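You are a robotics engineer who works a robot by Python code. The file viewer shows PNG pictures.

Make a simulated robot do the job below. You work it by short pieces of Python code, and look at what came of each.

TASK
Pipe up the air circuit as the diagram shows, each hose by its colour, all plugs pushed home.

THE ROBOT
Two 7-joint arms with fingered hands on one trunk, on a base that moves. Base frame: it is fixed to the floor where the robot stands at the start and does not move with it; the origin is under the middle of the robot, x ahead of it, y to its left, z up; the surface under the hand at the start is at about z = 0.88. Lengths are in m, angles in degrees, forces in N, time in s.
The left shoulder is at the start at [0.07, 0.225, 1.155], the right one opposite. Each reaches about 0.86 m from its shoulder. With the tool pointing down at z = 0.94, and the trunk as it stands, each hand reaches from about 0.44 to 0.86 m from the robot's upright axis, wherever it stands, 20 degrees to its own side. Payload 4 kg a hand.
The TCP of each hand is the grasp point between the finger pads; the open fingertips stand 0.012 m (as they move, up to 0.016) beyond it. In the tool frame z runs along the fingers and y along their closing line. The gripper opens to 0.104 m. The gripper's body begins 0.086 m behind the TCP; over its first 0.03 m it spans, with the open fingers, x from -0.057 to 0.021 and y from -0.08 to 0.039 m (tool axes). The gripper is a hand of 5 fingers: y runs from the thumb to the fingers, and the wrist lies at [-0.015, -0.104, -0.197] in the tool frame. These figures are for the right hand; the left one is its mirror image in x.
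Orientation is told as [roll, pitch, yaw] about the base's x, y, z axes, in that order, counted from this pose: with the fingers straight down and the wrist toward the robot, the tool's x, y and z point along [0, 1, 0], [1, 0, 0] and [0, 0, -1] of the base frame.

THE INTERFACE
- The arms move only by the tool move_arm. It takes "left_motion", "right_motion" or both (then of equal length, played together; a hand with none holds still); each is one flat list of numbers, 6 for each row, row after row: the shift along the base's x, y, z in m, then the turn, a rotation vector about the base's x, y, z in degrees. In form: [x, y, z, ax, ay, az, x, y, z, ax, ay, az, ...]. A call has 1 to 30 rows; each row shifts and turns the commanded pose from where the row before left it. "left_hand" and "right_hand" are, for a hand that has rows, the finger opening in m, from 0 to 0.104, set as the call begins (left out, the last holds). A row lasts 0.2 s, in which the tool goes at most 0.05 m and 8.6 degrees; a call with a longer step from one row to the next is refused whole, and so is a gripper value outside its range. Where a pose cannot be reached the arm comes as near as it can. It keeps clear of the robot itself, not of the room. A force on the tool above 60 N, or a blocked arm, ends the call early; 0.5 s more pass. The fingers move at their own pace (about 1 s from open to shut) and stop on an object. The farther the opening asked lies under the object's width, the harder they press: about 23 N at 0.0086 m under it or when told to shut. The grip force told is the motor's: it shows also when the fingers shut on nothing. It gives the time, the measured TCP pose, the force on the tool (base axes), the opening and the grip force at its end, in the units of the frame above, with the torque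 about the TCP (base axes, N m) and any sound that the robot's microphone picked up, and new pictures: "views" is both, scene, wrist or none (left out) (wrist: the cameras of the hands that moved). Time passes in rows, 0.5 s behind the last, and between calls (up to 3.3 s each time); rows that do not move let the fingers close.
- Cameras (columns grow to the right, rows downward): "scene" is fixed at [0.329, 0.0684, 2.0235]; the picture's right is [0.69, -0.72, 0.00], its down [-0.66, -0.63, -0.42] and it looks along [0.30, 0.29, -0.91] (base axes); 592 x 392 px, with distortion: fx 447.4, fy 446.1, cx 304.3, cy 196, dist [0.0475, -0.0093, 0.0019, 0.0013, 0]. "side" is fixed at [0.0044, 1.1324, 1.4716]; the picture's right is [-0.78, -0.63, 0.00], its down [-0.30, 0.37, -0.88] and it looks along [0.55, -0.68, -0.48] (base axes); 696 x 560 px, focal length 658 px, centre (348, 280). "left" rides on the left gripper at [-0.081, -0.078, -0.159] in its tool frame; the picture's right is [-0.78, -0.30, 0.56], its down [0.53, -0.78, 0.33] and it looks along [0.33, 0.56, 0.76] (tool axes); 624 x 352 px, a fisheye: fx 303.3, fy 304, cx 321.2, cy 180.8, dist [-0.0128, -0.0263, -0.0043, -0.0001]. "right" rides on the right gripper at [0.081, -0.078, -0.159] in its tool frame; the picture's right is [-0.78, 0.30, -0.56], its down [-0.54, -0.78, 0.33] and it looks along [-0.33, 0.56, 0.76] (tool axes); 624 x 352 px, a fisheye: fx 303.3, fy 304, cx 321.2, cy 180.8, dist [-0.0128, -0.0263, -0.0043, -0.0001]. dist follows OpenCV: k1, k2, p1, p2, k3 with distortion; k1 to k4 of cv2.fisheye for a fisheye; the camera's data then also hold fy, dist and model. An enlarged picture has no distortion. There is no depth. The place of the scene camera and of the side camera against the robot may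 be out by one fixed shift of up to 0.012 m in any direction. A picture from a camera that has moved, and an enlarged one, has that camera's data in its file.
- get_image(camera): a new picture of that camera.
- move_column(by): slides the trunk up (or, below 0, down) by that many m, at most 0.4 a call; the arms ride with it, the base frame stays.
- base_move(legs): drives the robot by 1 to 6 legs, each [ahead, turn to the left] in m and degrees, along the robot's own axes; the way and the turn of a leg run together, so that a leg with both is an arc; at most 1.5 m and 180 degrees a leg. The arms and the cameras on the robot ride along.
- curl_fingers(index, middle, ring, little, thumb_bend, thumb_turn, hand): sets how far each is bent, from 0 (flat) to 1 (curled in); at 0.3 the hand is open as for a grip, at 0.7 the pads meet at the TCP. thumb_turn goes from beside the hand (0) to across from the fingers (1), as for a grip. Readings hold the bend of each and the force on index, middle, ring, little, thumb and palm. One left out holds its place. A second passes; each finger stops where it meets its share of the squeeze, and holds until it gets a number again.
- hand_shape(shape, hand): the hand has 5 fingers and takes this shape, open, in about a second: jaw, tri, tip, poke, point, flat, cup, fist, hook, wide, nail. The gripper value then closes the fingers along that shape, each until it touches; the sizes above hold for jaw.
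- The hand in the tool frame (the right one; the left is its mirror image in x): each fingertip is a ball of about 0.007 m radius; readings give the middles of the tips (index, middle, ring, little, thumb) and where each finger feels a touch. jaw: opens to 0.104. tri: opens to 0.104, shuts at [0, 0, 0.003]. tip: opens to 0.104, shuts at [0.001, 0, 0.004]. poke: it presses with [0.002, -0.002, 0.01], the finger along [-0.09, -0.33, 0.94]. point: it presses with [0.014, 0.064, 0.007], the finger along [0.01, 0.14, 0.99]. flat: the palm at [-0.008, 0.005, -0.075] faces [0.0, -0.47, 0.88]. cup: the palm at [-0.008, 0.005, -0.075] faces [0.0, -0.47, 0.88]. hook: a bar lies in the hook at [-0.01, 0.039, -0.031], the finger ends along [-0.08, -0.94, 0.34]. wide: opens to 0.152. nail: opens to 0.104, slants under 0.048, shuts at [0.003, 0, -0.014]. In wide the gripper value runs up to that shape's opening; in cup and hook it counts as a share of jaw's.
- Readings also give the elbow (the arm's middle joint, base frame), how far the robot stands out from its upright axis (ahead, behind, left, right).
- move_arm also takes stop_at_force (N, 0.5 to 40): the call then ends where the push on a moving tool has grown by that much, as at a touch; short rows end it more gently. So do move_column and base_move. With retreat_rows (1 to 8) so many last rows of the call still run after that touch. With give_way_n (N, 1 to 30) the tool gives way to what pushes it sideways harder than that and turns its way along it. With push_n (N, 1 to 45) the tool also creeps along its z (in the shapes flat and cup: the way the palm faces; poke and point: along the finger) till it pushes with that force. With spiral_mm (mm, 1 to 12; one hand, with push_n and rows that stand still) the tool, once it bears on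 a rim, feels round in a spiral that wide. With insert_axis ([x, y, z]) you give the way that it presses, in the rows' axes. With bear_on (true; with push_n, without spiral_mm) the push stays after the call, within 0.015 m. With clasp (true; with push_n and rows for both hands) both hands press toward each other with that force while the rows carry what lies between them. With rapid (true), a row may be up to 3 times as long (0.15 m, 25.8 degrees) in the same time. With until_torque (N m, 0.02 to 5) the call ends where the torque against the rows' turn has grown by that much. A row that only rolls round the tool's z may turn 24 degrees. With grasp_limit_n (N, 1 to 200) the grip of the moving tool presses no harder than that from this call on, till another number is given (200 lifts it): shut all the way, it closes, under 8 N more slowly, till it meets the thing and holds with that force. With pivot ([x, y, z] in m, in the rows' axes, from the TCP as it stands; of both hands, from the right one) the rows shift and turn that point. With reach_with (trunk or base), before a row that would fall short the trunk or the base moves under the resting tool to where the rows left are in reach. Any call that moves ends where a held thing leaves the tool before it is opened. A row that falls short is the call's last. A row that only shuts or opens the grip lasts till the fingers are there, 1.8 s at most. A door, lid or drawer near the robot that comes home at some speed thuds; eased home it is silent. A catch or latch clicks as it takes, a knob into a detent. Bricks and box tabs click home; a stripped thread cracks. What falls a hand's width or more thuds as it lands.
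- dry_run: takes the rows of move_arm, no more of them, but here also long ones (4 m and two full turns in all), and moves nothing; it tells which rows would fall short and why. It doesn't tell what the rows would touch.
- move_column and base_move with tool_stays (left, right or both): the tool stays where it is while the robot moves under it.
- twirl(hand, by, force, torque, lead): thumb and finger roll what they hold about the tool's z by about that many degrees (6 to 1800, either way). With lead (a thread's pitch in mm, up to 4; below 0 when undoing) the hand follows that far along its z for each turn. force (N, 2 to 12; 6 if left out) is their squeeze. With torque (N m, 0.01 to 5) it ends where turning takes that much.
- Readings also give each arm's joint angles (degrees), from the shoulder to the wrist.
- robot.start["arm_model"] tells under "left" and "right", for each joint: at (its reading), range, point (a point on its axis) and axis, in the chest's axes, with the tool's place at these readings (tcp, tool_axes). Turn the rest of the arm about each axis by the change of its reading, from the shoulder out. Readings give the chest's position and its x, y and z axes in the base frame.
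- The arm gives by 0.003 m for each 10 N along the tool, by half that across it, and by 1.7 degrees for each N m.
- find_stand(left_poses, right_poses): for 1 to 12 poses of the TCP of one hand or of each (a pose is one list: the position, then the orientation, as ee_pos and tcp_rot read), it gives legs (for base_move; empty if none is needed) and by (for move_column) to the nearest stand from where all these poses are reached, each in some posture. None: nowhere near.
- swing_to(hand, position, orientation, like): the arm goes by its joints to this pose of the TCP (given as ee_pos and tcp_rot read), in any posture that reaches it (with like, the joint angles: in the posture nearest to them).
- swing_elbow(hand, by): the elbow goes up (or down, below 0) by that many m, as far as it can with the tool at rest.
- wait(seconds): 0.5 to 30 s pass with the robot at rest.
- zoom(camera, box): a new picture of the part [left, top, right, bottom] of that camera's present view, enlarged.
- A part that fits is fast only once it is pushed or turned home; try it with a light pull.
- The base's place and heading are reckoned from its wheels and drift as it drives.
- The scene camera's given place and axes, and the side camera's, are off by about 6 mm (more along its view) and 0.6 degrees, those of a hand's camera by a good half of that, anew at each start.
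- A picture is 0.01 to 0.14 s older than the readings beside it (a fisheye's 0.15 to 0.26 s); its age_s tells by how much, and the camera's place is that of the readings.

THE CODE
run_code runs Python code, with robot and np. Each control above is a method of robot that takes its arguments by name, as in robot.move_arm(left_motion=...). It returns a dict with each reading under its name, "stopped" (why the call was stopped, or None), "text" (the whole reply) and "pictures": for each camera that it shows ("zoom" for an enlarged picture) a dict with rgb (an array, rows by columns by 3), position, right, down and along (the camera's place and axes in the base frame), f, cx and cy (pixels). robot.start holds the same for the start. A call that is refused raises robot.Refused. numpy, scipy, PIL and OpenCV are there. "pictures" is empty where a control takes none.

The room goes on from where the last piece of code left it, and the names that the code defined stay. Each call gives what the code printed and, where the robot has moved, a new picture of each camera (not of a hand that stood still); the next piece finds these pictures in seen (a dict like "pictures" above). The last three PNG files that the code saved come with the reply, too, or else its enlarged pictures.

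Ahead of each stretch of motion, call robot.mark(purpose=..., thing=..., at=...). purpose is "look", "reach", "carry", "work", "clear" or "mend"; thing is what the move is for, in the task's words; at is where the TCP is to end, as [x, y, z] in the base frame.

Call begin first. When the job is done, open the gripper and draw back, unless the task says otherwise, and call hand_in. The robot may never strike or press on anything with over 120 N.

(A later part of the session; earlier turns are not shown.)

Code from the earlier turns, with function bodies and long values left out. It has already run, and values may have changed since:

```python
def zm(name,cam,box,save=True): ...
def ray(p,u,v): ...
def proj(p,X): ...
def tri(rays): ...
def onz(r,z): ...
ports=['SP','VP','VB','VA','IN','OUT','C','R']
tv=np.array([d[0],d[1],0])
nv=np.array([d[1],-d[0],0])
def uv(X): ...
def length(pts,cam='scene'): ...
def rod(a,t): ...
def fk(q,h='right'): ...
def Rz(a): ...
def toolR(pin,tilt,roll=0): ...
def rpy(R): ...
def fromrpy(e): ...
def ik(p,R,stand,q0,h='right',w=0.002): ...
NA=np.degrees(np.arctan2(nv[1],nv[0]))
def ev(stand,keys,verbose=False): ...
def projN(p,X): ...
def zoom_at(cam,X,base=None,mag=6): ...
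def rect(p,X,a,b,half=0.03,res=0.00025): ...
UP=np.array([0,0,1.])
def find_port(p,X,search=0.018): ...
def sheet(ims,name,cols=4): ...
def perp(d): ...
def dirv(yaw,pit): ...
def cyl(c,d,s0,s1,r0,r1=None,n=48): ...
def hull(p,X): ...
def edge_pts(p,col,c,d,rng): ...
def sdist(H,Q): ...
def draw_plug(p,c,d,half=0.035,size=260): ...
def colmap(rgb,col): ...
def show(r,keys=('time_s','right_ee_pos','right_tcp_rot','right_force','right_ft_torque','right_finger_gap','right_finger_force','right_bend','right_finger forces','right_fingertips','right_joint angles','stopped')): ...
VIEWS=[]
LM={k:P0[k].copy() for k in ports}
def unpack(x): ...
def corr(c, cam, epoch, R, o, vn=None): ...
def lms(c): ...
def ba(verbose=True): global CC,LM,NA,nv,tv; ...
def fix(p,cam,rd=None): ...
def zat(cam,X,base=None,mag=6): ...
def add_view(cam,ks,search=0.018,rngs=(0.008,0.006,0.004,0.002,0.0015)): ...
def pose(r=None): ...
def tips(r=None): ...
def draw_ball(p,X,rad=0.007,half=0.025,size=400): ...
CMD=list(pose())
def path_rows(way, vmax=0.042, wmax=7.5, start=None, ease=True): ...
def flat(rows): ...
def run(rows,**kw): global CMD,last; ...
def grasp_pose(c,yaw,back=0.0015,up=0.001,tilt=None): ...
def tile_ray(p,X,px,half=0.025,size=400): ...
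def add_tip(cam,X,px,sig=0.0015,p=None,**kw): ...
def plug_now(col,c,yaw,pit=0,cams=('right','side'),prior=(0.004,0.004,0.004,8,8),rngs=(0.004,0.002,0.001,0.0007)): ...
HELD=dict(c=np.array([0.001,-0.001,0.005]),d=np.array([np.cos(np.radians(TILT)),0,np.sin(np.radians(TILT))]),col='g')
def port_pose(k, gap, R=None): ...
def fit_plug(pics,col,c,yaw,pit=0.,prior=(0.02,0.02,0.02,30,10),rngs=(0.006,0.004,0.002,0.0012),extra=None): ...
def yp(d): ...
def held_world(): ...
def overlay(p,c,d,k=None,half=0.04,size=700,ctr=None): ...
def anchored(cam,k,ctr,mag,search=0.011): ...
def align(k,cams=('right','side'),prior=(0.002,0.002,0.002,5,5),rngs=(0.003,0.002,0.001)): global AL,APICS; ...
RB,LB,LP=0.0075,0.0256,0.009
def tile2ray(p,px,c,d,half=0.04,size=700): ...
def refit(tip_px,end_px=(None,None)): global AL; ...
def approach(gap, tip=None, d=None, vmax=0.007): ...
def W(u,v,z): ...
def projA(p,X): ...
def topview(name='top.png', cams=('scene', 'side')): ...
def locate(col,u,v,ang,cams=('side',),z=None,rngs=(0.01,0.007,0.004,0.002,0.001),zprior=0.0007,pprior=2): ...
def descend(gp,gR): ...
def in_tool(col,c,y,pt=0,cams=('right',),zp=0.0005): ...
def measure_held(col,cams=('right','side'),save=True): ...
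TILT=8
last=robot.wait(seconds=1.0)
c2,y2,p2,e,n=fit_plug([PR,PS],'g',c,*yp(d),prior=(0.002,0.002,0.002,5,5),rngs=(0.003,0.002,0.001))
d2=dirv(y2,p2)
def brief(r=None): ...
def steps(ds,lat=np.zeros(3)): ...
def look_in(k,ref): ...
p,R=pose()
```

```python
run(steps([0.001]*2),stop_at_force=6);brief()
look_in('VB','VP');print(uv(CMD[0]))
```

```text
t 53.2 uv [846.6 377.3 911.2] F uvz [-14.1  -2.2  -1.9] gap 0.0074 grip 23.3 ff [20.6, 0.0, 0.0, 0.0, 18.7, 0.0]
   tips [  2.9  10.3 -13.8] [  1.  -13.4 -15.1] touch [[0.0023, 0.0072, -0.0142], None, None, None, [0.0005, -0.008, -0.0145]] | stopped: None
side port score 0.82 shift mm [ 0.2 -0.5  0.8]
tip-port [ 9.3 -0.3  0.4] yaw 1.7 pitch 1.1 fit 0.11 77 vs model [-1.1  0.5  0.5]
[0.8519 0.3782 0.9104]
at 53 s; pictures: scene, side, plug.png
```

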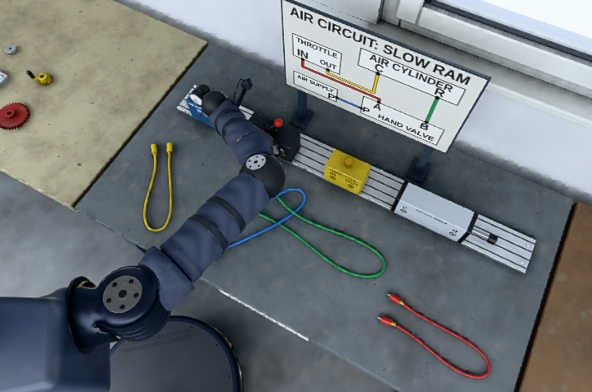

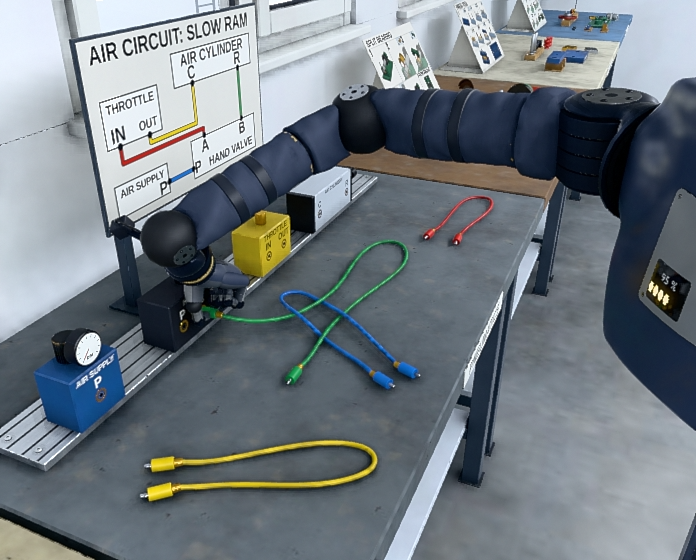

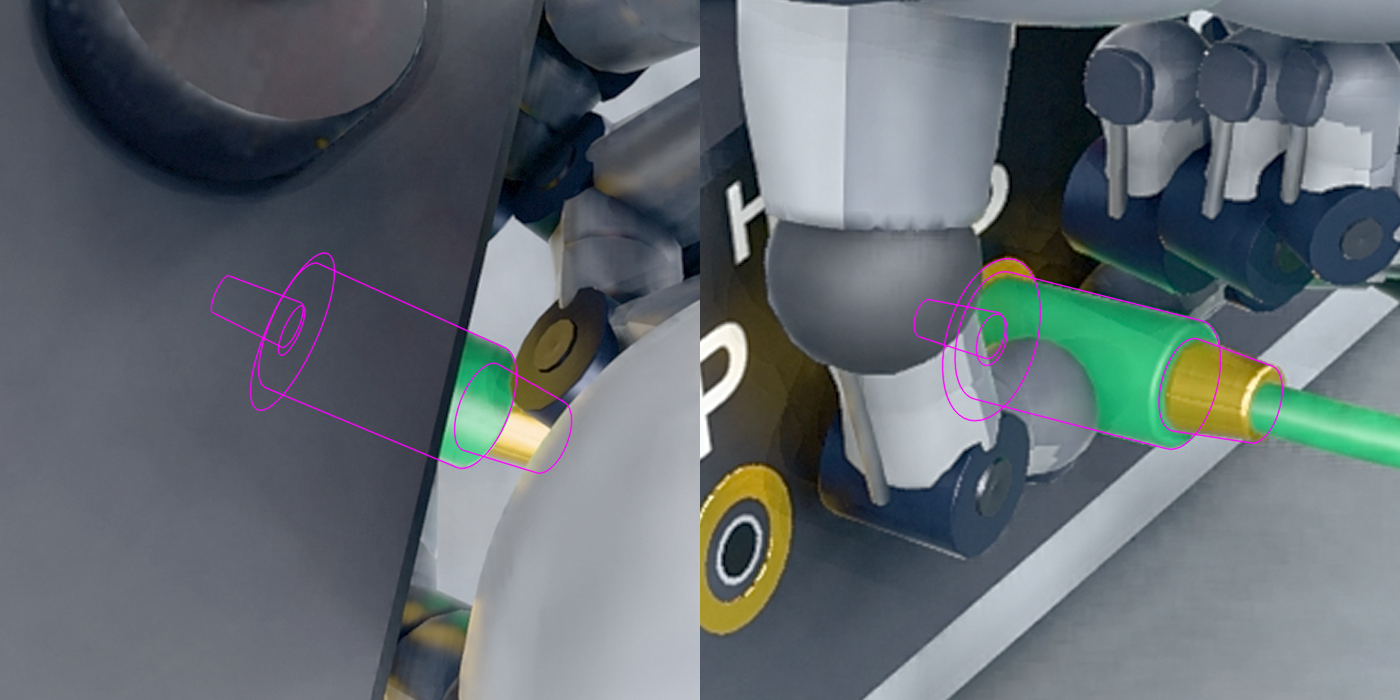

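```python
run([np.r_[-0.0065*nv-0.001*tv,0,0,0]]);brief()
topview()
```

```text
t 53.8 uv [844.1 378.1 910.8] F uvz [-4.1 -0.8  0.5] gap 0.0077 grip 22.7 ff [21.1, 0.0, 0.1, 0.0, 20.4, 0.0]
   tips [  2.9  10.3 -13.8] [  1.8 -13.1 -14.9] touch [[0.0027, 0.0055, -0.0138], None, None, None, [0.0015, -0.0081, -0.0147]] | stopped: None
at 54 s; pictures: scene, side, top.png
```

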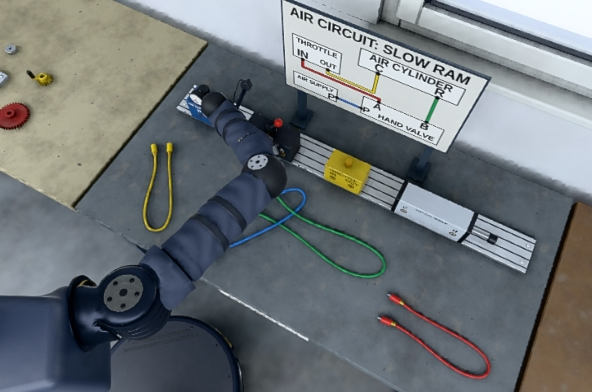

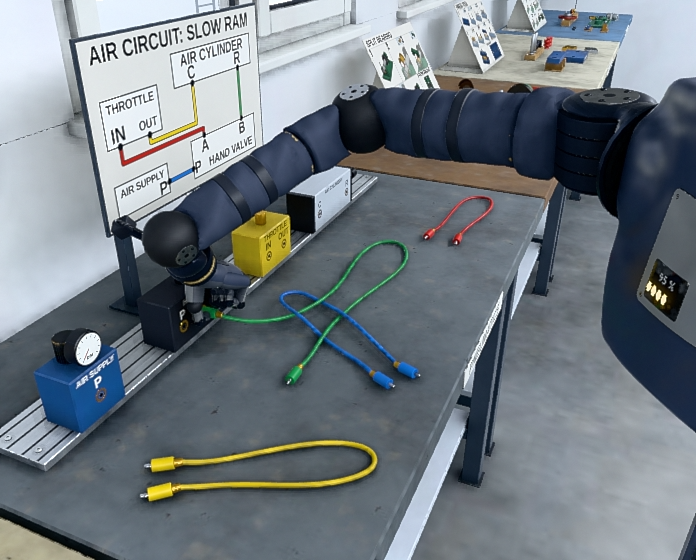

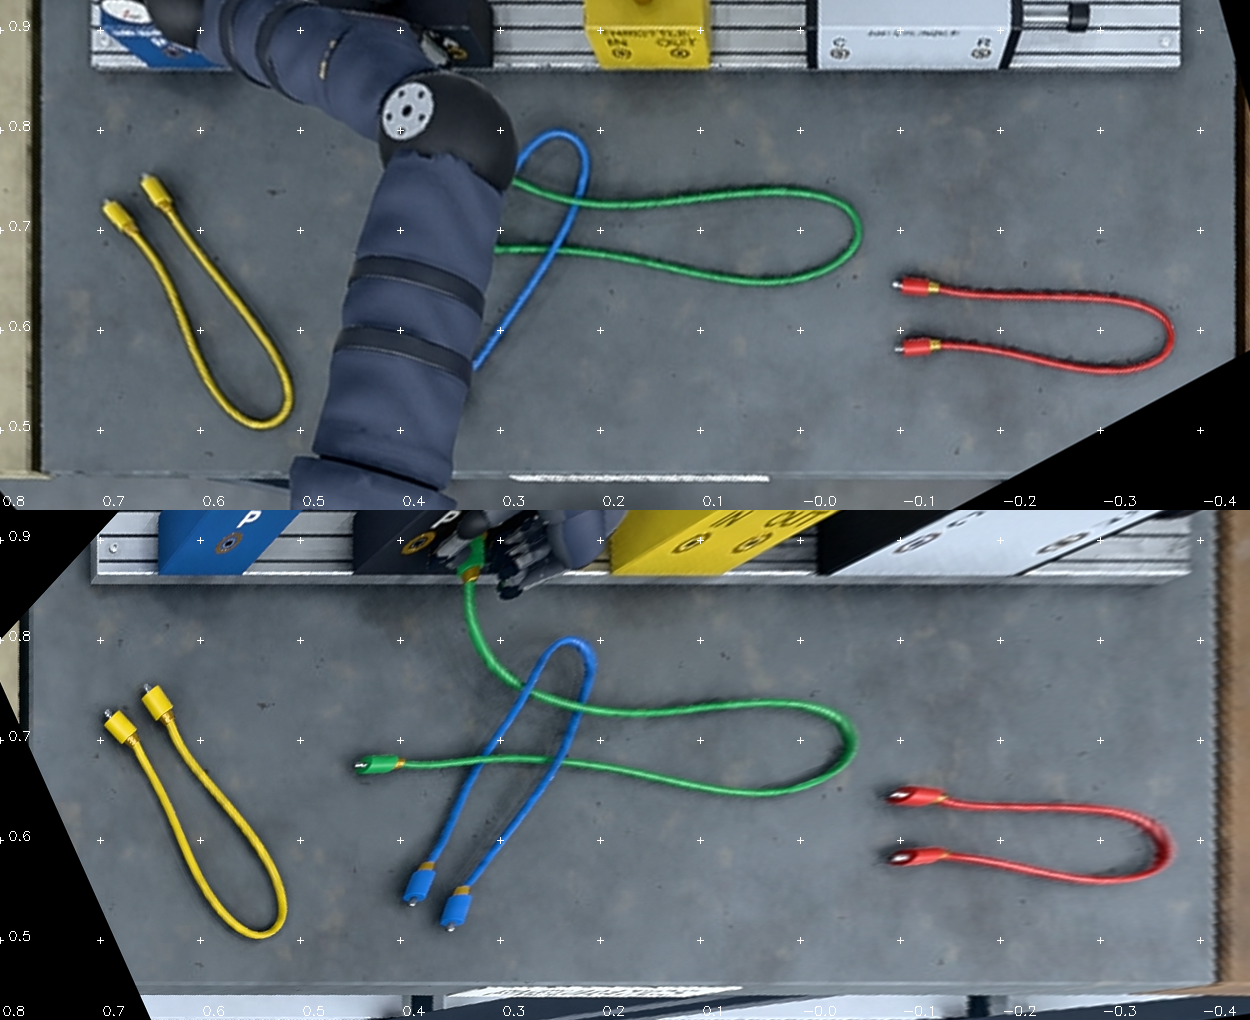

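```python
ZP=0.8882
cb1,yb1,_=locate('b',0.556,0.381,160)
cb,yb,_=locate('b',0.531,0.345,160)
d=dirv(yb,0);print('twin (ahead,left)',(cb1-cb)@d,(cb1-cb)@np.cross(UP,d))
def leave(k=0.032):
    # first rows after a plug is home: hold while the tips open, then up and back
    p,R=CMD;return [np.r_[-0.002*nv,0,0,0],np.zeros(6),np.r_[-0.002*nv+0.008*UP,0,0,0]],(p-0.004*nv+0.008*UP,R)
gp,gR=grasp_pose(cb,yb,back=0.001,up=0.0);print(uv(gp),rpy(gR))
r0,st=leave()
way=[(st[0]+0.035*UP-0.02*nv,toolR(NA+3,TILT)),(W(0.70,0.36,0.965),toolR(NA+70,TILT)),(gp+0.05*UP+0.02*nv,toolR(yb-14,TILT)),(gp+0.026*UP,gR)]
rows=np.r_[r0,path_rows(way,vmax=0.03,wmax=8,start=st)];print(len(rows),np.abs(rows[:,3:]).max())
print(robot.dry_run(right_motion=flat(np.r_[rows,[[0,0,-0.028,0,0,0]]]))['text'])
```

```text
plug uv [0.5541 0.381  0.8883] ang 158.9 pitch -0.8 fit 0.22 84
plug uv [0.5296 0.3444 0.8884] ang 162.7 pitch -0.6 fit 0.27 85
twin (ahead,left) -0.012520166589802416 -0.042332172663073035
[0.5311 0.3451 0.8739] [ 8.      0.     88.9432]
26 7.871652603855627
every row is in reach
right fingertips at the last pose, as now bent (base frame): [[0.413, 0.491, 0.887], [0.43, 0.478, 0.929], [0.447, 0.476, 0.934], [0.46, 0.474, 0.937], [0.413, 0.468, 0.887]]
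at 54 s; pictures: scene, side, plug.png
```

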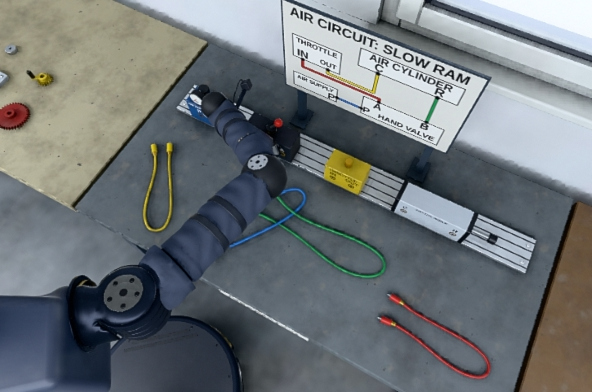

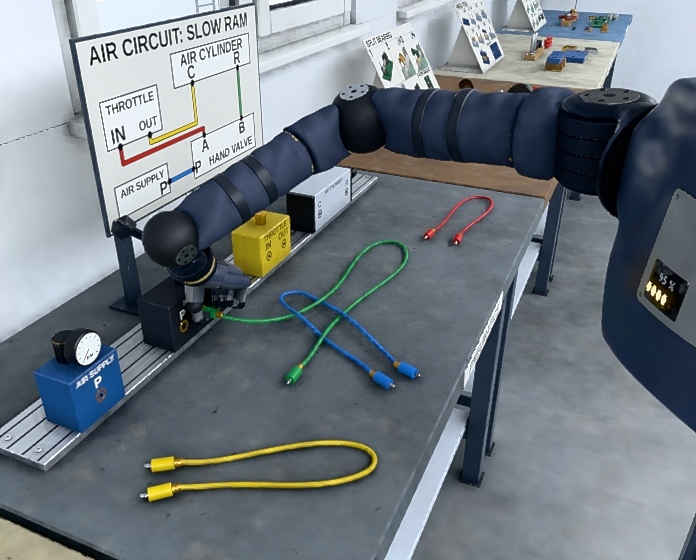

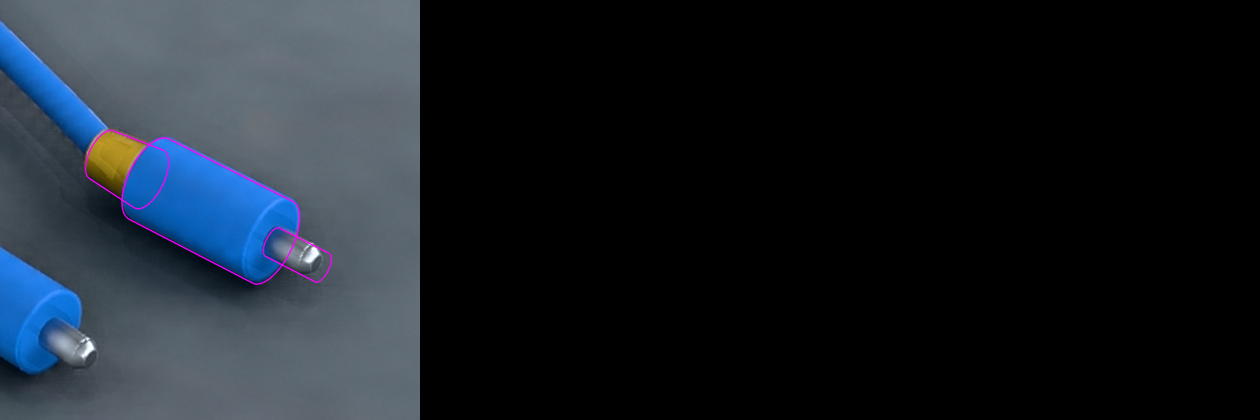

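```python
def release(op=0.023,up=None):
    p,R=CMD;upv=-R[:,2] if up is None else up
    rows=[np.r_[-0.002*nv,0,0,0],np.zeros(6),np.zeros(6),np.r_[-0.002*nv+0.012*upv,0,0,0],np.r_[-0.01*nv+0.018*upv,0,0,0]]
    robot.mark(purpose='clear',thing='hose plug just pushed home',at=flat(p+np.sum(rows,0)[:3]))
    run(rows,right_hand=op);brief()
release(0.023)
zat('side',LM['VB']-0.01*nv,mag=6)
way=[(W(0.78,0.37,0.96),toolR(NA+20,TILT)),(W(0.68,0.355,0.96),toolR(NA+80,TILT)),(gp+0.05*UP+0.02*nv,toolR(yb-14,TILT)),(gp+0.026*UP,gR)]
rows=path_rows(way,vmax=0.03,wmax=8)
dr=robot.dry_run(right_motion=flat(rows))['text'];print(dr.split('\n')[0])
if 'every row is in reach' in dr and not last['stopped']:
    robot.mark(purpose='reach',thing='blue hose plug',at=flat(gp))
    run(rows);show(last)
    cb2,yb2=in_tool('b',cb,yb,cams=('right','side'))
    zat('side',LM['VB']-0.01*nv,mag=6)
```

```text
t 55.2 uv [827.3 376.9 941.4] F uvz [ 0.5  0.1 -1.2] gap 0.0236 grip 0.1 ff [0.0, 0.1, 0.0, 0.0, 0.0, 0.0]
   tips [  2.4  19.4 -14.5] [  2.  -19.2 -14.4] touch None | stopped: None
every row is in reach
time_s: 60.3
right_ee_pos: [0.4142, 0.4811, 0.8992]
right_tcp_rot: [8.0, -0.2, 88.9]
right_force: [-1.1, 0.2, 0.0]
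right_ft_torque: [0.01, -0.04, 0.0]
right_finger_gap: 0.0236
right_finger_force: 0.1
right_bend: [0.72, 0.93, 0.95, 0.96, 0.5, 1.0]
right_finger forces: [0.1, 0.1, 0.0, 0.0, 0.0, 0.0]
right_fingertips: [[0.0024, 0.0194, -0.0145], [-0.0097, -0.004, -0.0464], [-0.0255, -0.0068, -0.0552], [-0.0364, -0.0079, -0.0618], [0.0029, -0.0185, -0.0146]]
right_joint angles: [27.6, 110.1, -82.5, 137.4, -126.1, 4.1, -162.5]
right_elbow: [0.4708, 0.1744, 1.3276]
right joints allow a turn about the tool's z of: [0.0, 0.0]
robot x, y, heading: [0.0032, 0.4514, 56.5]
chest position: [0.0043, 0.4501, 1.2437]
plug from tip middle (ahead,left,up) mm [  2.1   3.2 -25.9] yaw vs hand 0.3 fit 0.27 133
at 60 s; pictures: scene, right, side, plug.png
```

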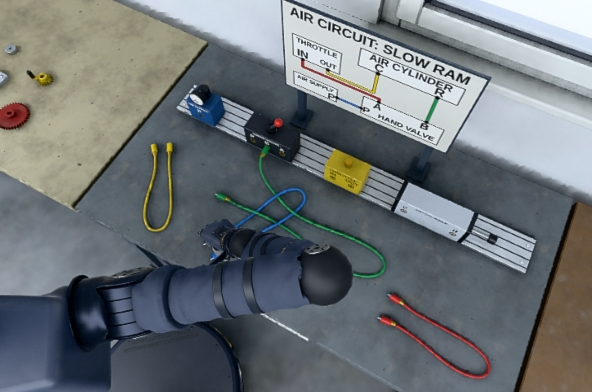

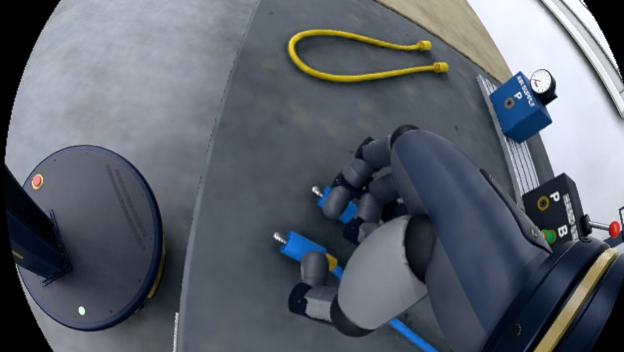

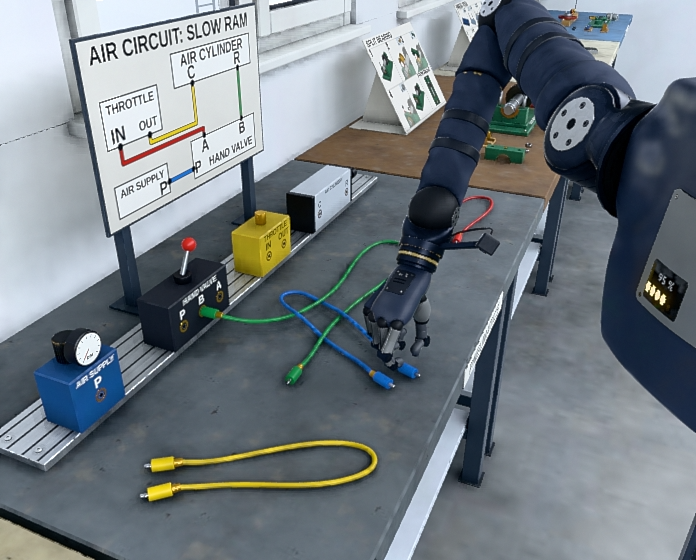

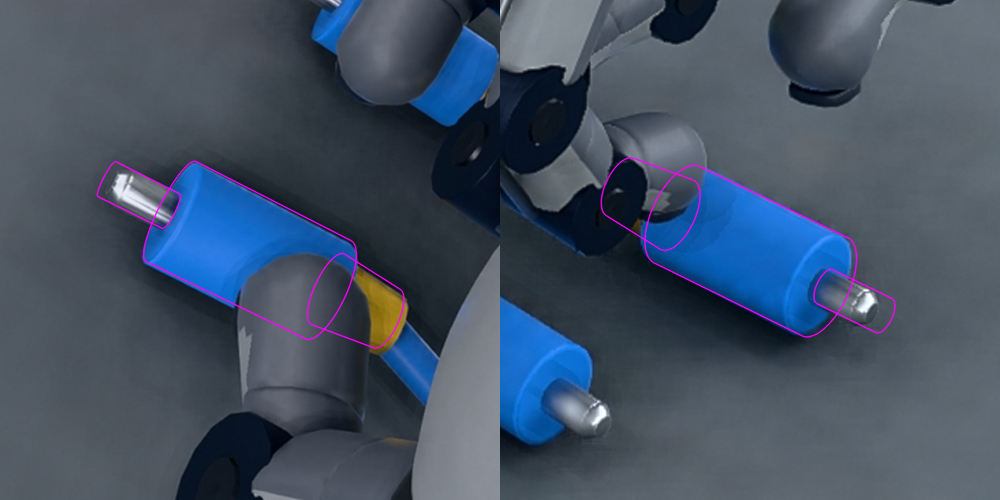

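```python
def go_down(c2,y2,left=0.0,ahead=0.002,force=3):
    # lower the tips so that the plug ends 'ahead' of and 'left' of their middle
    a,b=tips();m=(a+b)/2;d=dirv(y2,0);s=np.cross(UP,d)
    dl=c2-ahead*d-left*s-m;h=dl[2]-0.0015;dl[2]=0
    n=int(np.ceil(-h/0.004));rows=np.zeros((n,6));rows[:,2]=h/n;rows[0,:3]+=dl*0.6;rows[1,:3]+=dl*0.4
    run(rows,stop_at_force=force);brief()
robot.mark(purpose='reach',thing='blue hose plug',at=flat(gp))
go_down(cb2,yb2,left=-0.0018);show(last)
cb2,yb2=in_tool('b',cb2,yb2,cams=('right','side'))
```

```text
t 62.1 uv [530.7 341.1 873.3] F uvz [-0.1 -0.4  2.1] gap 0.0236 grip 0.0 ff [0.0, 0.2, 0.0, 0.1, 1.6, 0.0]
   tips [  2.4  19.4 -14.5] [  2.9 -18.5 -14.6] touch [None, None, None, None, [-0.0021, -0.0219, -0.0075]] | stopped: None
time_s: 62.1
right_ee_pos: [0.4139, 0.4761, 0.8733]
right_tcp_rot: [8.1, -0.3, 88.8]
right_force: [0.0, -0.4, 2.1]
right_ft_torque: [-0.05, -0.01, -0.05]
right_finger_gap: 0.0236
right_finger_force: 0.0
right_bend: [0.72, 0.93, 0.95, 0.96, 0.5, 1.0]
right_finger forces: [0.0, 0.2, 0.0, 0.1, 1.6, 0.0]
right_fingertips: [[0.0024, 0.0194, -0.0145], [-0.0097, -0.004, -0.0464], [-0.0255, -0.0068, -0.0552], [-0.0364, -0.0079, -0.0618], [0.0029, -0.0185, -0.0146]]
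right_touch: [-, -, -, -, [-0.0021, -0.0219, -0.0075]]
right_joint angles: [37.6, 106.3, -94.6, 134.1, -131.9, 4.8, -160.7]
right_elbow: [0.4714, 0.1686, 1.3022]
right joints allow a turn about the tool's z of: [0.0, 0.0]
robot x, y, heading: [0.0032, 0.4514, 56.5]
chest position: [0.0041, 0.45, 1.2438]
plug from tip middle (ahead,left,up) mm [ 1.8 -2.4  0.8] yaw vs hand -1.3 fit 0.32 141
at 62 s; pictures: scene, right, side, plug.png
```

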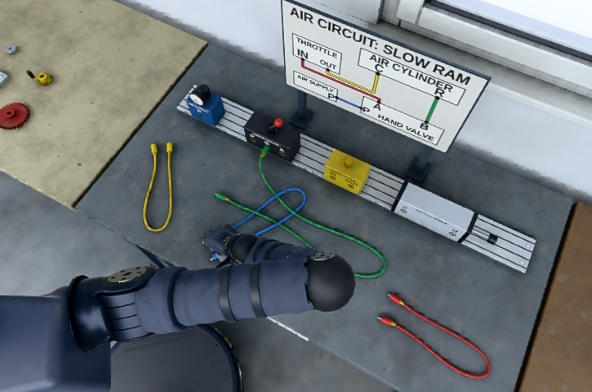

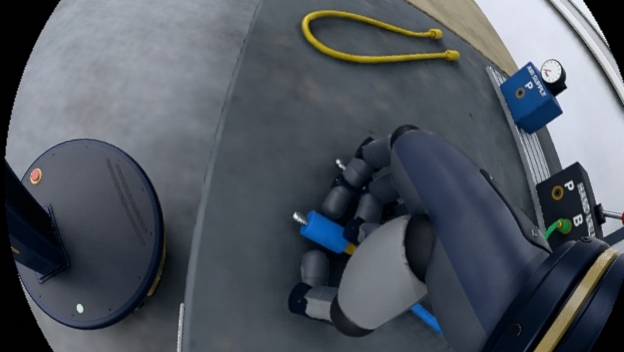

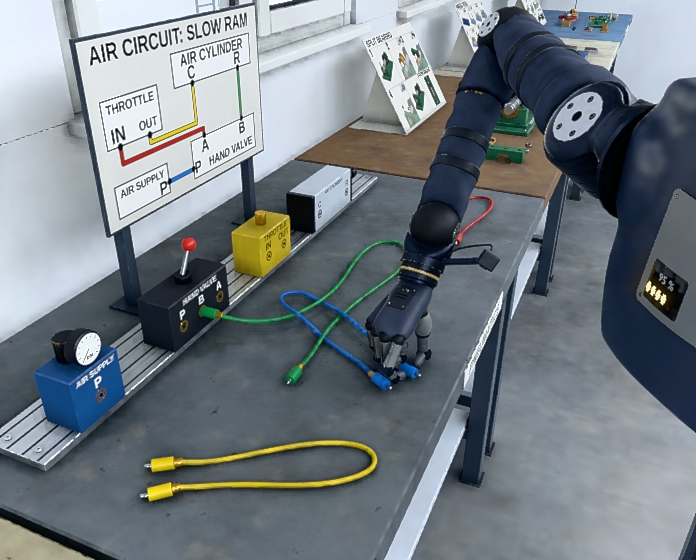

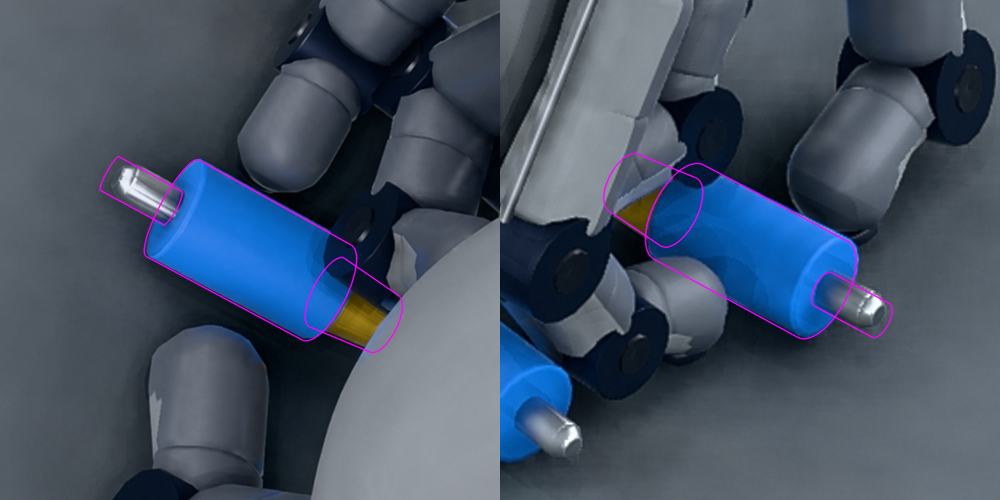

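```python
def close(col):
    run([[0]*6]*6,right_hand=0.0);brief();measure_held(col,cams=('right',))
close('b')
pp,pR=port_pose('VP',0.014,toolR(NA,TILT,-5));print(uv(pp),rpy(pR))
p,R=CMD
way=[(p+0.025*UP,toolR(yb2-4,TILT)),(W(0.59,0.395,0.935),toolR(NA+120,TILT)),(W(0.69,0.43,0.935),toolR(NA+62,TILT,-2)),(W(0.78,0.432,0.918),toolR(NA+14,TILT,-5)),(pp,pR)]
rows=path_rows(way,vmax=0.017,wmax=7.2);print(len(rows))
print(robot.dry_run(right_motion=flat(np.r_[rows,[np.r_[0.028*nv,0,0,0]]]))['text'])
```

```text
t 64.3 uv [530.8 341.  873. ] F uvz [-0.1 -0.1  1. ] gap 0.0087 grip 23.3 ff [20.6, 0.0, 0.0, 0.1, 19.9, 0.0]
   tips [  4.9  11.  -14. ] [  2.5 -12.2 -15.7] touch [[0.0039, 0.0065, -0.0142], None, None, None, [0.0036, -0.0083, -0.0158]] | stopped: None
held {'c': array([ 0.0049,  0.0022, -0.0153]), 'd': array([ 0.9819, -0.1355,  0.1324]), 'col': 'b'} pitch 0.4 fit 0.24 64
[0.8202 0.4283 0.9111] [  8.3632  -4.9753 -81.5448]
27
right hand would fall short: row 6, 7, 8 (row 6: joint 4 at its end (1 is at the shoulder); short by 0.008 m and 3.0 degrees; another posture of the arm reaches the last pose; with reach_with the robot looks for a place from which the rows are in reach)
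right fingertips at the last pose, as now bent (base frame): [[0.699, 0.64, 0.927], [0.677, 0.654, 0.967], [0.659, 0.656, 0.971], [0.647, 0.654, 0.975], [0.694, 0.663, 0.927]]
at 64 s; pictures: scene, right, side, held.png
```

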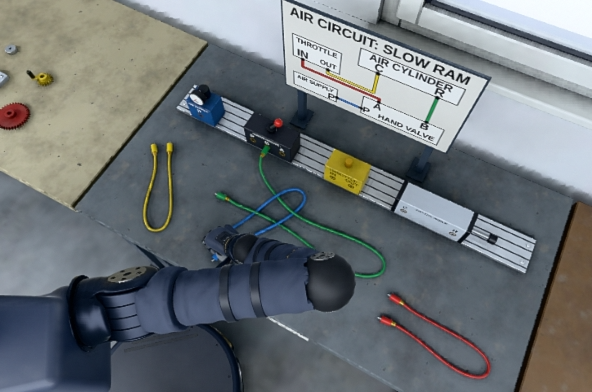

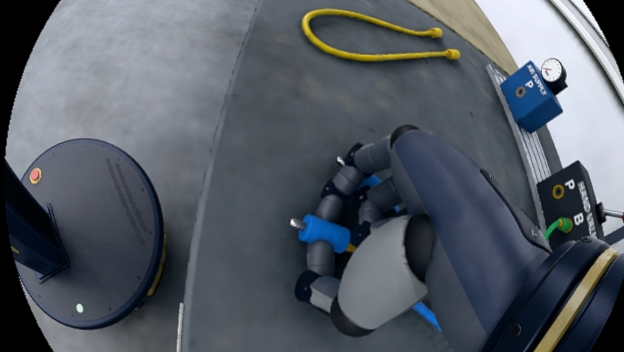

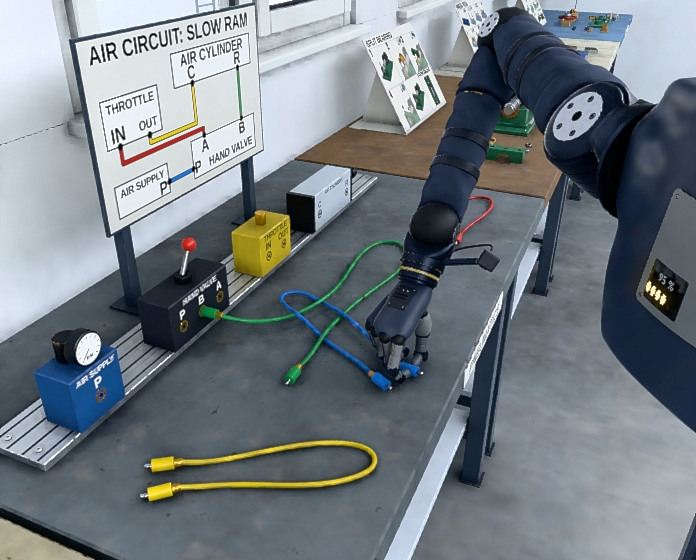

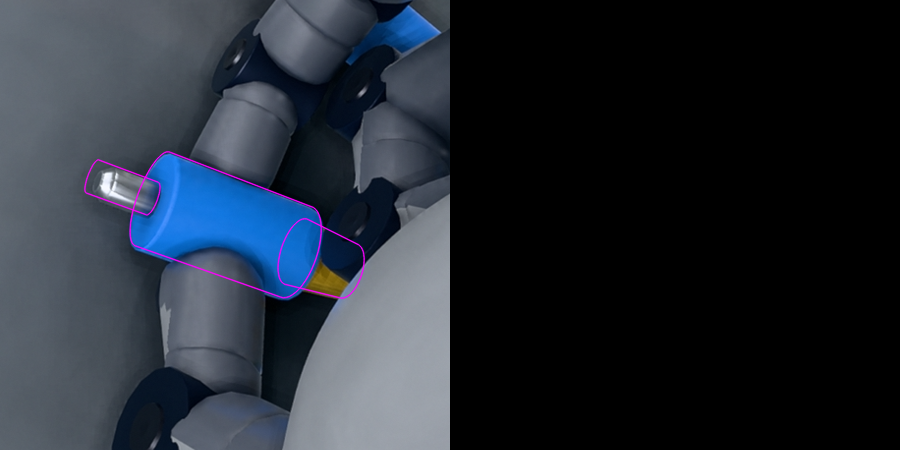

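```python
way=[(p+0.022*UP+0.003*nv,toolR(yb2-2,TILT)),(W(0.615,0.375,0.925),toolR(NA+128,TILT)),(W(0.70,0.42,0.935),toolR(NA+66,TILT,-2)),(W(0.78,0.432,0.918),toolR(NA+14,TILT,-5)),(pp,pR)]
rows=path_rows(way,vmax=0.017,wmax=7.2);print(len(rows))
dr=robot.dry_run(right_motion=flat(np.r_[rows,[np.r_[0.028*nv,0,0,0]]]))['text'];print(dr.split('\n')[0])
if 'every row is in reach' in dr:
    robot.mark(purpose='carry',thing='blue hose plug to hand valve port P',at=flat(port_pose('VP',-LP,pR)[0]))
    run(rows);show(last)
    c,d=held_world();zat('side',c+0.015*d,mag=6);zat('right',c+0.015*d,mag=3.2)
```

```text
28
every row is in reach
time_s: 70.3
right_ee_pos: [0.6685, 0.6414, 0.9109]
right_tcp_rot: [8.3, -5.2, -81.4]
right_force: [-0.2, -0.8, -0.5]
right_ft_torque: [0.03, 0.01, 0.01]
right_finger_gap: 0.0086
right_finger_force: 23.3
right_bend: [0.75, 1.0, 1.0, 1.0, 0.5, 1.0]
right_finger forces: [19.5, 0.0, 0.0, 0.1, 19.3, 0.1]
right_fingertips: [[0.0038, 0.0097, -0.0142], [-0.0091, -0.0019, -0.0596], [-0.0253, -0.0047, -0.0659], [-0.0368, -0.0058, -0.0702], [0.0039, -0.0131, -0.016]]
right_touch: [[0.0042, 0.0071, -0.0138], -, -, -, [0.004, -0.0081, -0.0147]]
right_joint angles: [83.2, 44.2, -105.9, 69.7, -105.7, 107.8, -13.4]
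right_elbow: [0.5495, 0.472, 1.2066]
right joints allow a turn about the tool's z of: [190.0, -150.0]
robot x, y, heading: [0.0032, 0.4514, 56.5]
chest position: [0.0047, 0.4509, 1.2406]
at 70 s; pictures: scene, right, side, 384_zoom.png, 386_zoom.png
```

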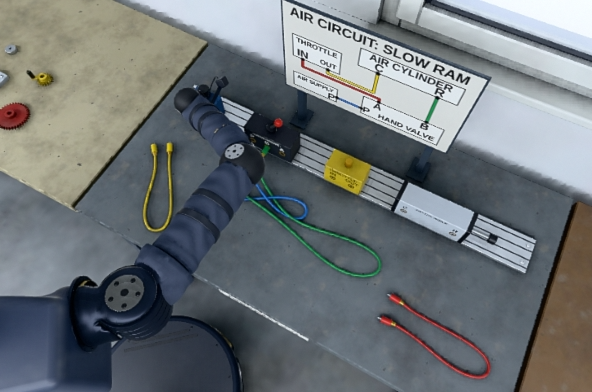

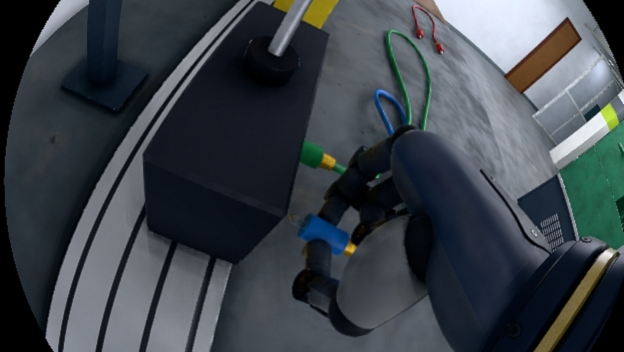

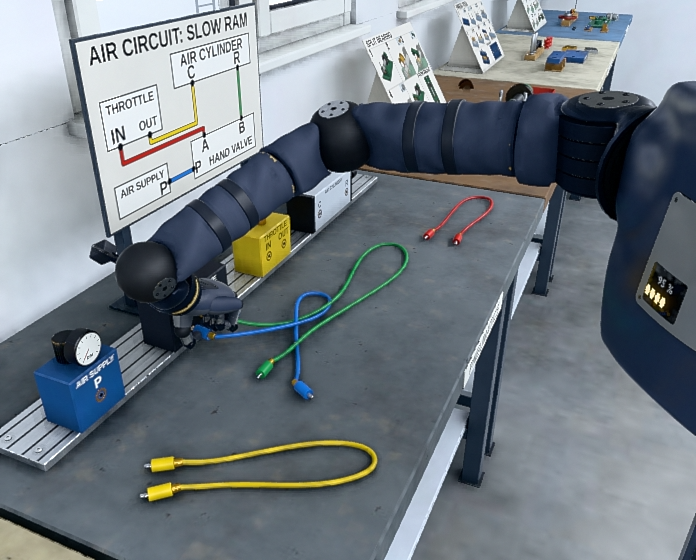

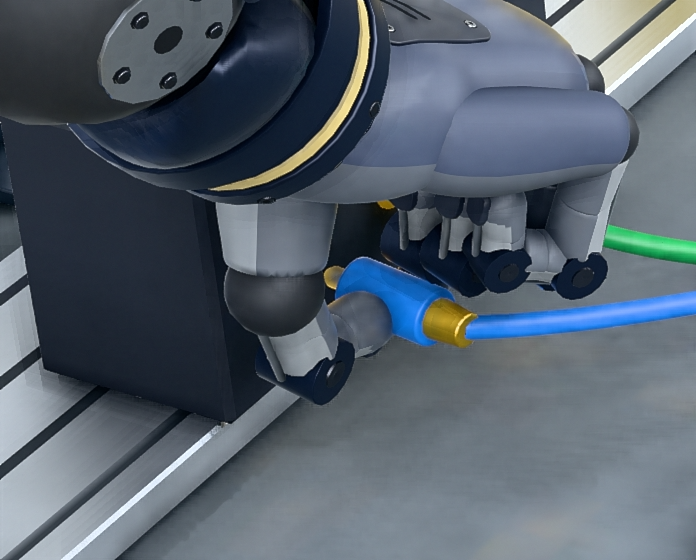

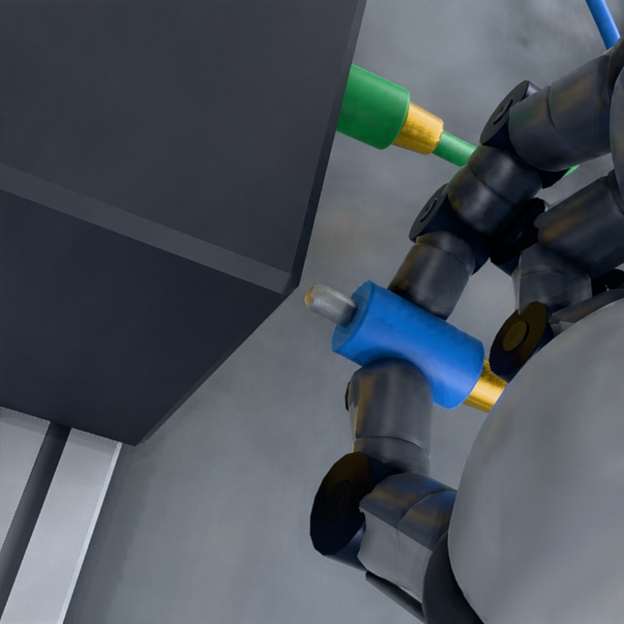

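```python
SIDE_SHIFT={'VP':W(0.00027,-0.0005,0.0009),'VB':W(0.0003,-0.0004,0.0008),'VA':W(0.0003,-0.0004,0.0008)}
def shifted(p,e): q=dict(p);q['position']=p['position']+e;return q
def seated(k): return LM[k]-nv*(LB/2-0.0002)
def wrist_shift(k,col):
    c=seated(k);p=zat('right',c,mag=4);c2,y2,p2,e,n=fit_plug([p],col,c,NA,0,prior=(0.003,0.003,0.0003,2,1),rngs=(0.003,0.002,0.001))
    d=c2-p['position'];d/=np.linalg.norm(d);s=c-p['position'];s-=d*(s@d);print('wrist shift by',k,np.round(uv(s)*1000,1),'yaw',round(y2-NA,1),'fit',round(e,2),n);return s
def aim(k,ws=np.zeros(3),cams=('right','side'),prior=(0.002,0.002,0.002,6,6),rngs=(0.004,0.003,0.002,0.001)):
    global AL,APICS
    c,d=held_world();pics=[]
    for cam in cams:
        q=zat(cam,c+0.012*d,mag=3.5 if cam=='right' else 6)
        if q is not None: pics.append(shifted(q,ws if cam=='right' else (SIDE_SHIFT if cam=='side' else SCENE_SHIFT)[k]))
    c2,y2,p2,e,n=fit_plug(pics,HELD['col'],c,*yp(d),prior=prior,rngs=rngs);d2=dirv(y2,p2);tip=c2+d2*(LB/2+LP)
    print('tip-port',np.round(uv(tip-LM[k])*1000,1),'yaw',round(y2-NA,1),'pitch',round(p2,1),'fit',round(e,2),n,'vs model',np.round(uv(c2-c)*1000,1))
    AL=dict(c=c2,d=d2,tip=tip,k=k);APICS=pics;sheet([overlay(q,c2,d2,k) for q in pics],'plug.png',2)
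SCENE_SHIFT={}
for cam,T,ks in [('side',SIDE_SHIFT,['SP','IN','OUT','C','R']),('scene',SCENE_SHIFT,['VA','IN','OUT','C','R'])]:
    for k in ks:
        # from the start sightings of these fixed cameras
        for V in VIEWS:
            if V['cam']==cam:
                o,Q=corr(CC,cam,0,None,V['obs'][0][1])
                for kk,_,d in V['obs']:
                    if kk in ports:
                        d=Q@d;e=LM[kk]-o;T[kk]=e-d*(e@d)
    print(cam,{k:np.round(uv(v)*1000,1) for k,v in T.items()})
ws=wrist_shift('VB','g');aim('VP',ws)
```

```text
side {'VP': array([ 0.3, -0.5,  0.9]), 'VB': array([ 0.3, -0.4,  0.9]), 'VA': array([ 0.3, -0.4,  0.9]), 'SP': array([ 0.3, -0.5,  0.7]), 'IN': array([ 0.3, -0.4,  1.1]), 'OUT': array([ 0.3, -0.4,  1.1]), 'C': array([ 0.3, -0.4,  1.1]), 'R': array([ 0.3, -0.4,  1.2])}
scene {'SP': array([-0.1, -0. , -0. ]), 'VP': array([-0.1, -0.1, -0.1]), 'VB': array([-0.1, -0. , -0.1]), 'VA': array([-0.1, -0. , -0.1]), 'IN': array([-0.,  0., -0.]), 'OUT': array([ 0.1, -0.1,  0. ]), 'C': array([ 0. , -0.2,  0. ]), 'R': array([-0.1, -0.2, -0. ])}
wrist shift by VB [ 1.1  0.5 -0.7] yaw 0.4 fit 0.05 45
tip-port [-14.5   2.9   2.7] yaw -4.0 pitch 2.8 fit 0.13 118 vs model [-1.7  4.3  1.9]
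at 70 s; pictures: plug.png
```

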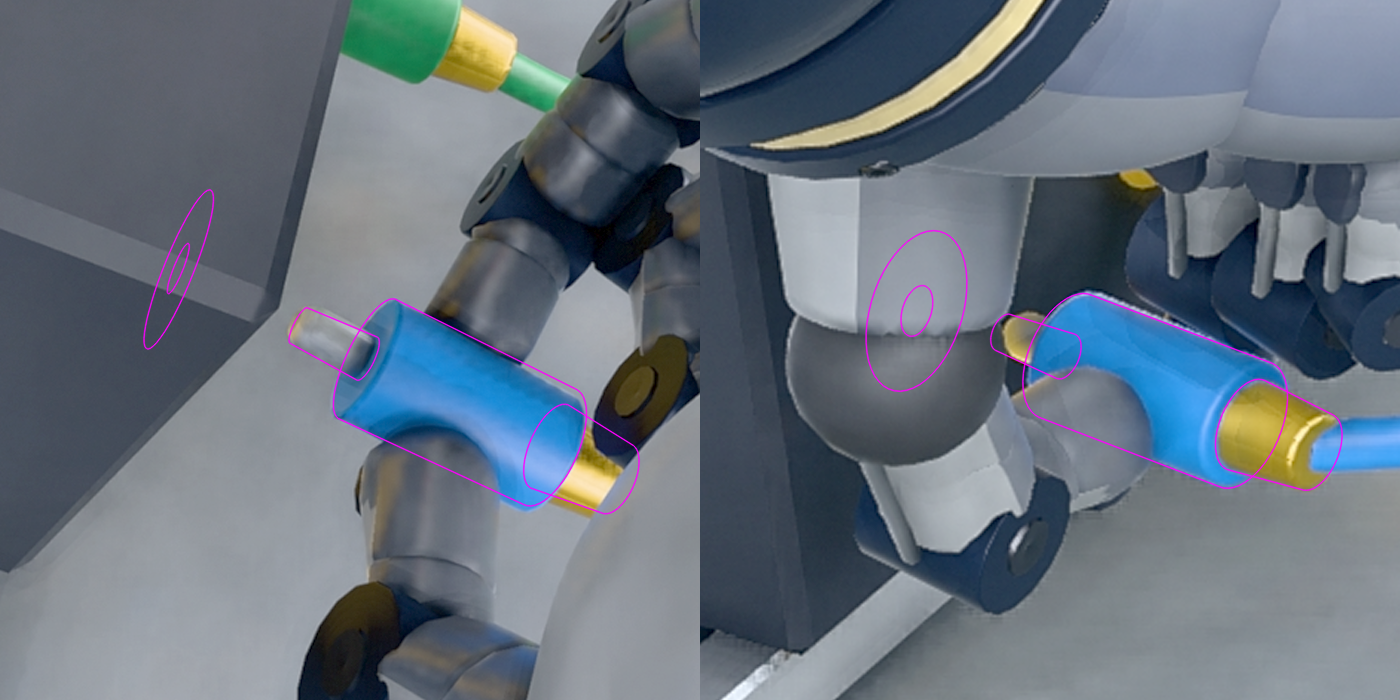

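```python
robot.mark(purpose='work',thing='blue hose plug into hand valve port P',at=flat(port_pose('VP',-LP,pR)[0]))
approach(0.005,vmax=0.005);brief();print(last['right_joint angles'])
ws=wrist_shift('VB','g');aim('VP',ws)
```

```text
t 71.2 uv [829.4 424.7 909.9] F uvz [-0.8  0.6 -0.2] gap 0.0086 grip 23.4 ff [19.4, 0.1, 0.0, 0.0, 19.1, 0.1]
   tips [  3.8   9.7 -14.2] [  3.9 -13.1 -16. ] touch [[0.0037, 0.0073, -0.0137], None, None, None, [0.0039, -0.0078, -0.0154]] | stopped: None
[83.4, 44.5, -106.4, 68.1, -106.5, 106.3, -20.1]
wrist shift by VB [ 0.   0.4 -0.3] yaw 0.3 fit 0.11 33
tip-port [-4.9 -1.1  0.3] yaw -2.0 pitch 1.5 fit 0.14 106 vs model [ 0.9 -1.  -0.8]
at 71 s; pictures: scene, right, side, plug.png
```

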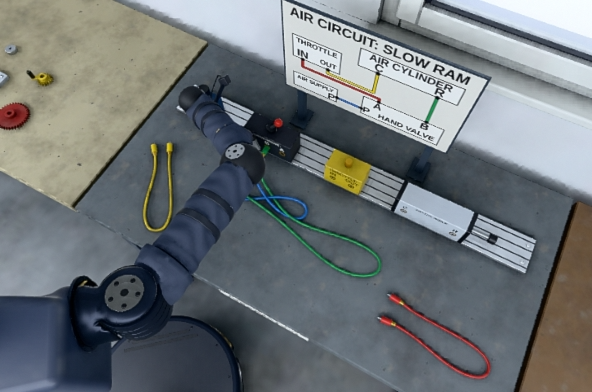

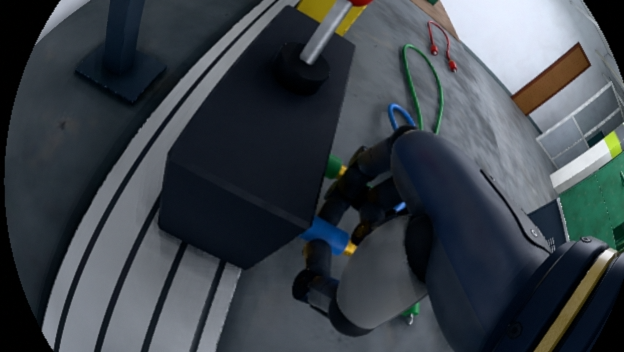

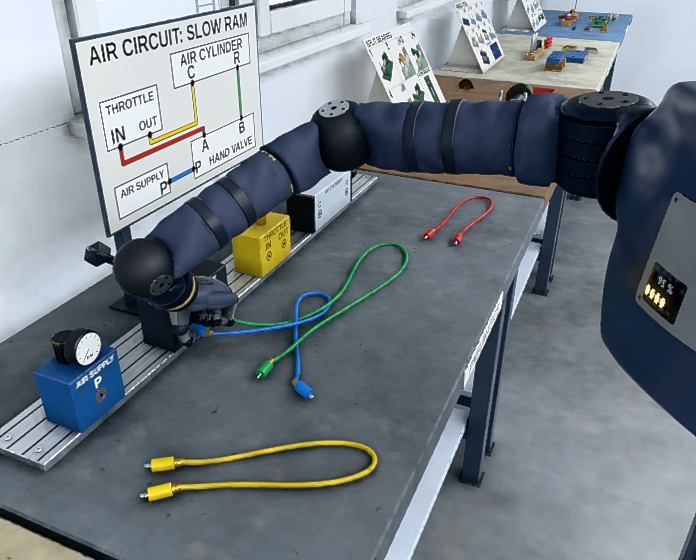

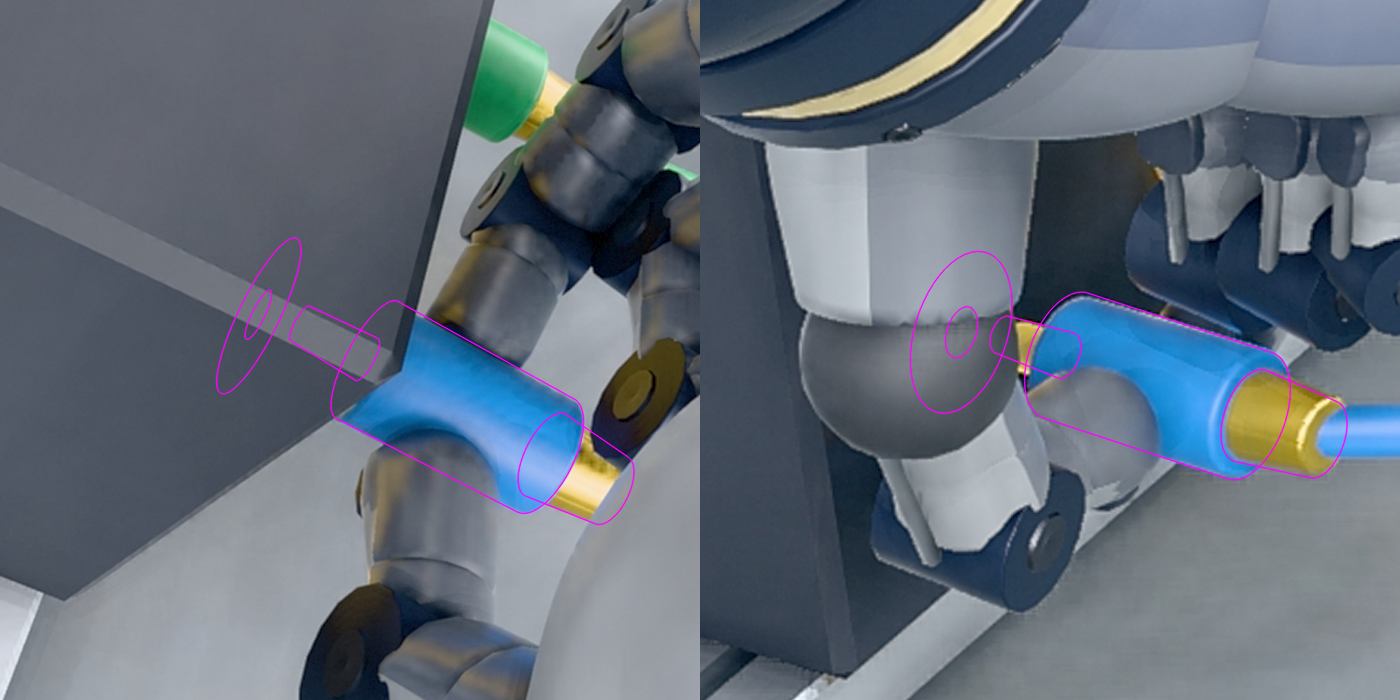

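```python
def start_in(k,extra=0.0065,gain=0.85):
    e=AL['tip']-LM[k];gap=-(e@nv);lat=-(e-nv*(e@nv))*gain
    ds=[(gap-0.001)/2]*2+[(extra+0.001)/5]*5
    run(steps(ds,lat),stop_at_force=11);brief()
def finish(n=8,step=0.0012,lim=10):
    run(steps([step]*n),stop_at_force=lim);brief()
start_in('VP');aim('VP',ws,prior=(0.003,0.003,0.003,6,6))
```

```text
t 73.1 uv [838.6 425.3 909.7] F uvz [-5.7 -0.9  0.9] gap 0.0087 grip 22.9 ff [19.8, 0.0, 0.0, 0.0, 19.3, 0.0]
   tips [  3.8   9.7 -14.2] [  3.  -13.5 -15.9] touch [[0.003, 0.0068, -0.0139], None, None, None, [0.0027, -0.0077, -0.0158]] | stopped: None
tip-port [1.1 0.6 1.1] yaw -2.1 pitch 1.6 fit 0.11 72 vs model [-2.3  0.1  0.1]
at 73 s; pictures: scene, right, side, plug.png
```

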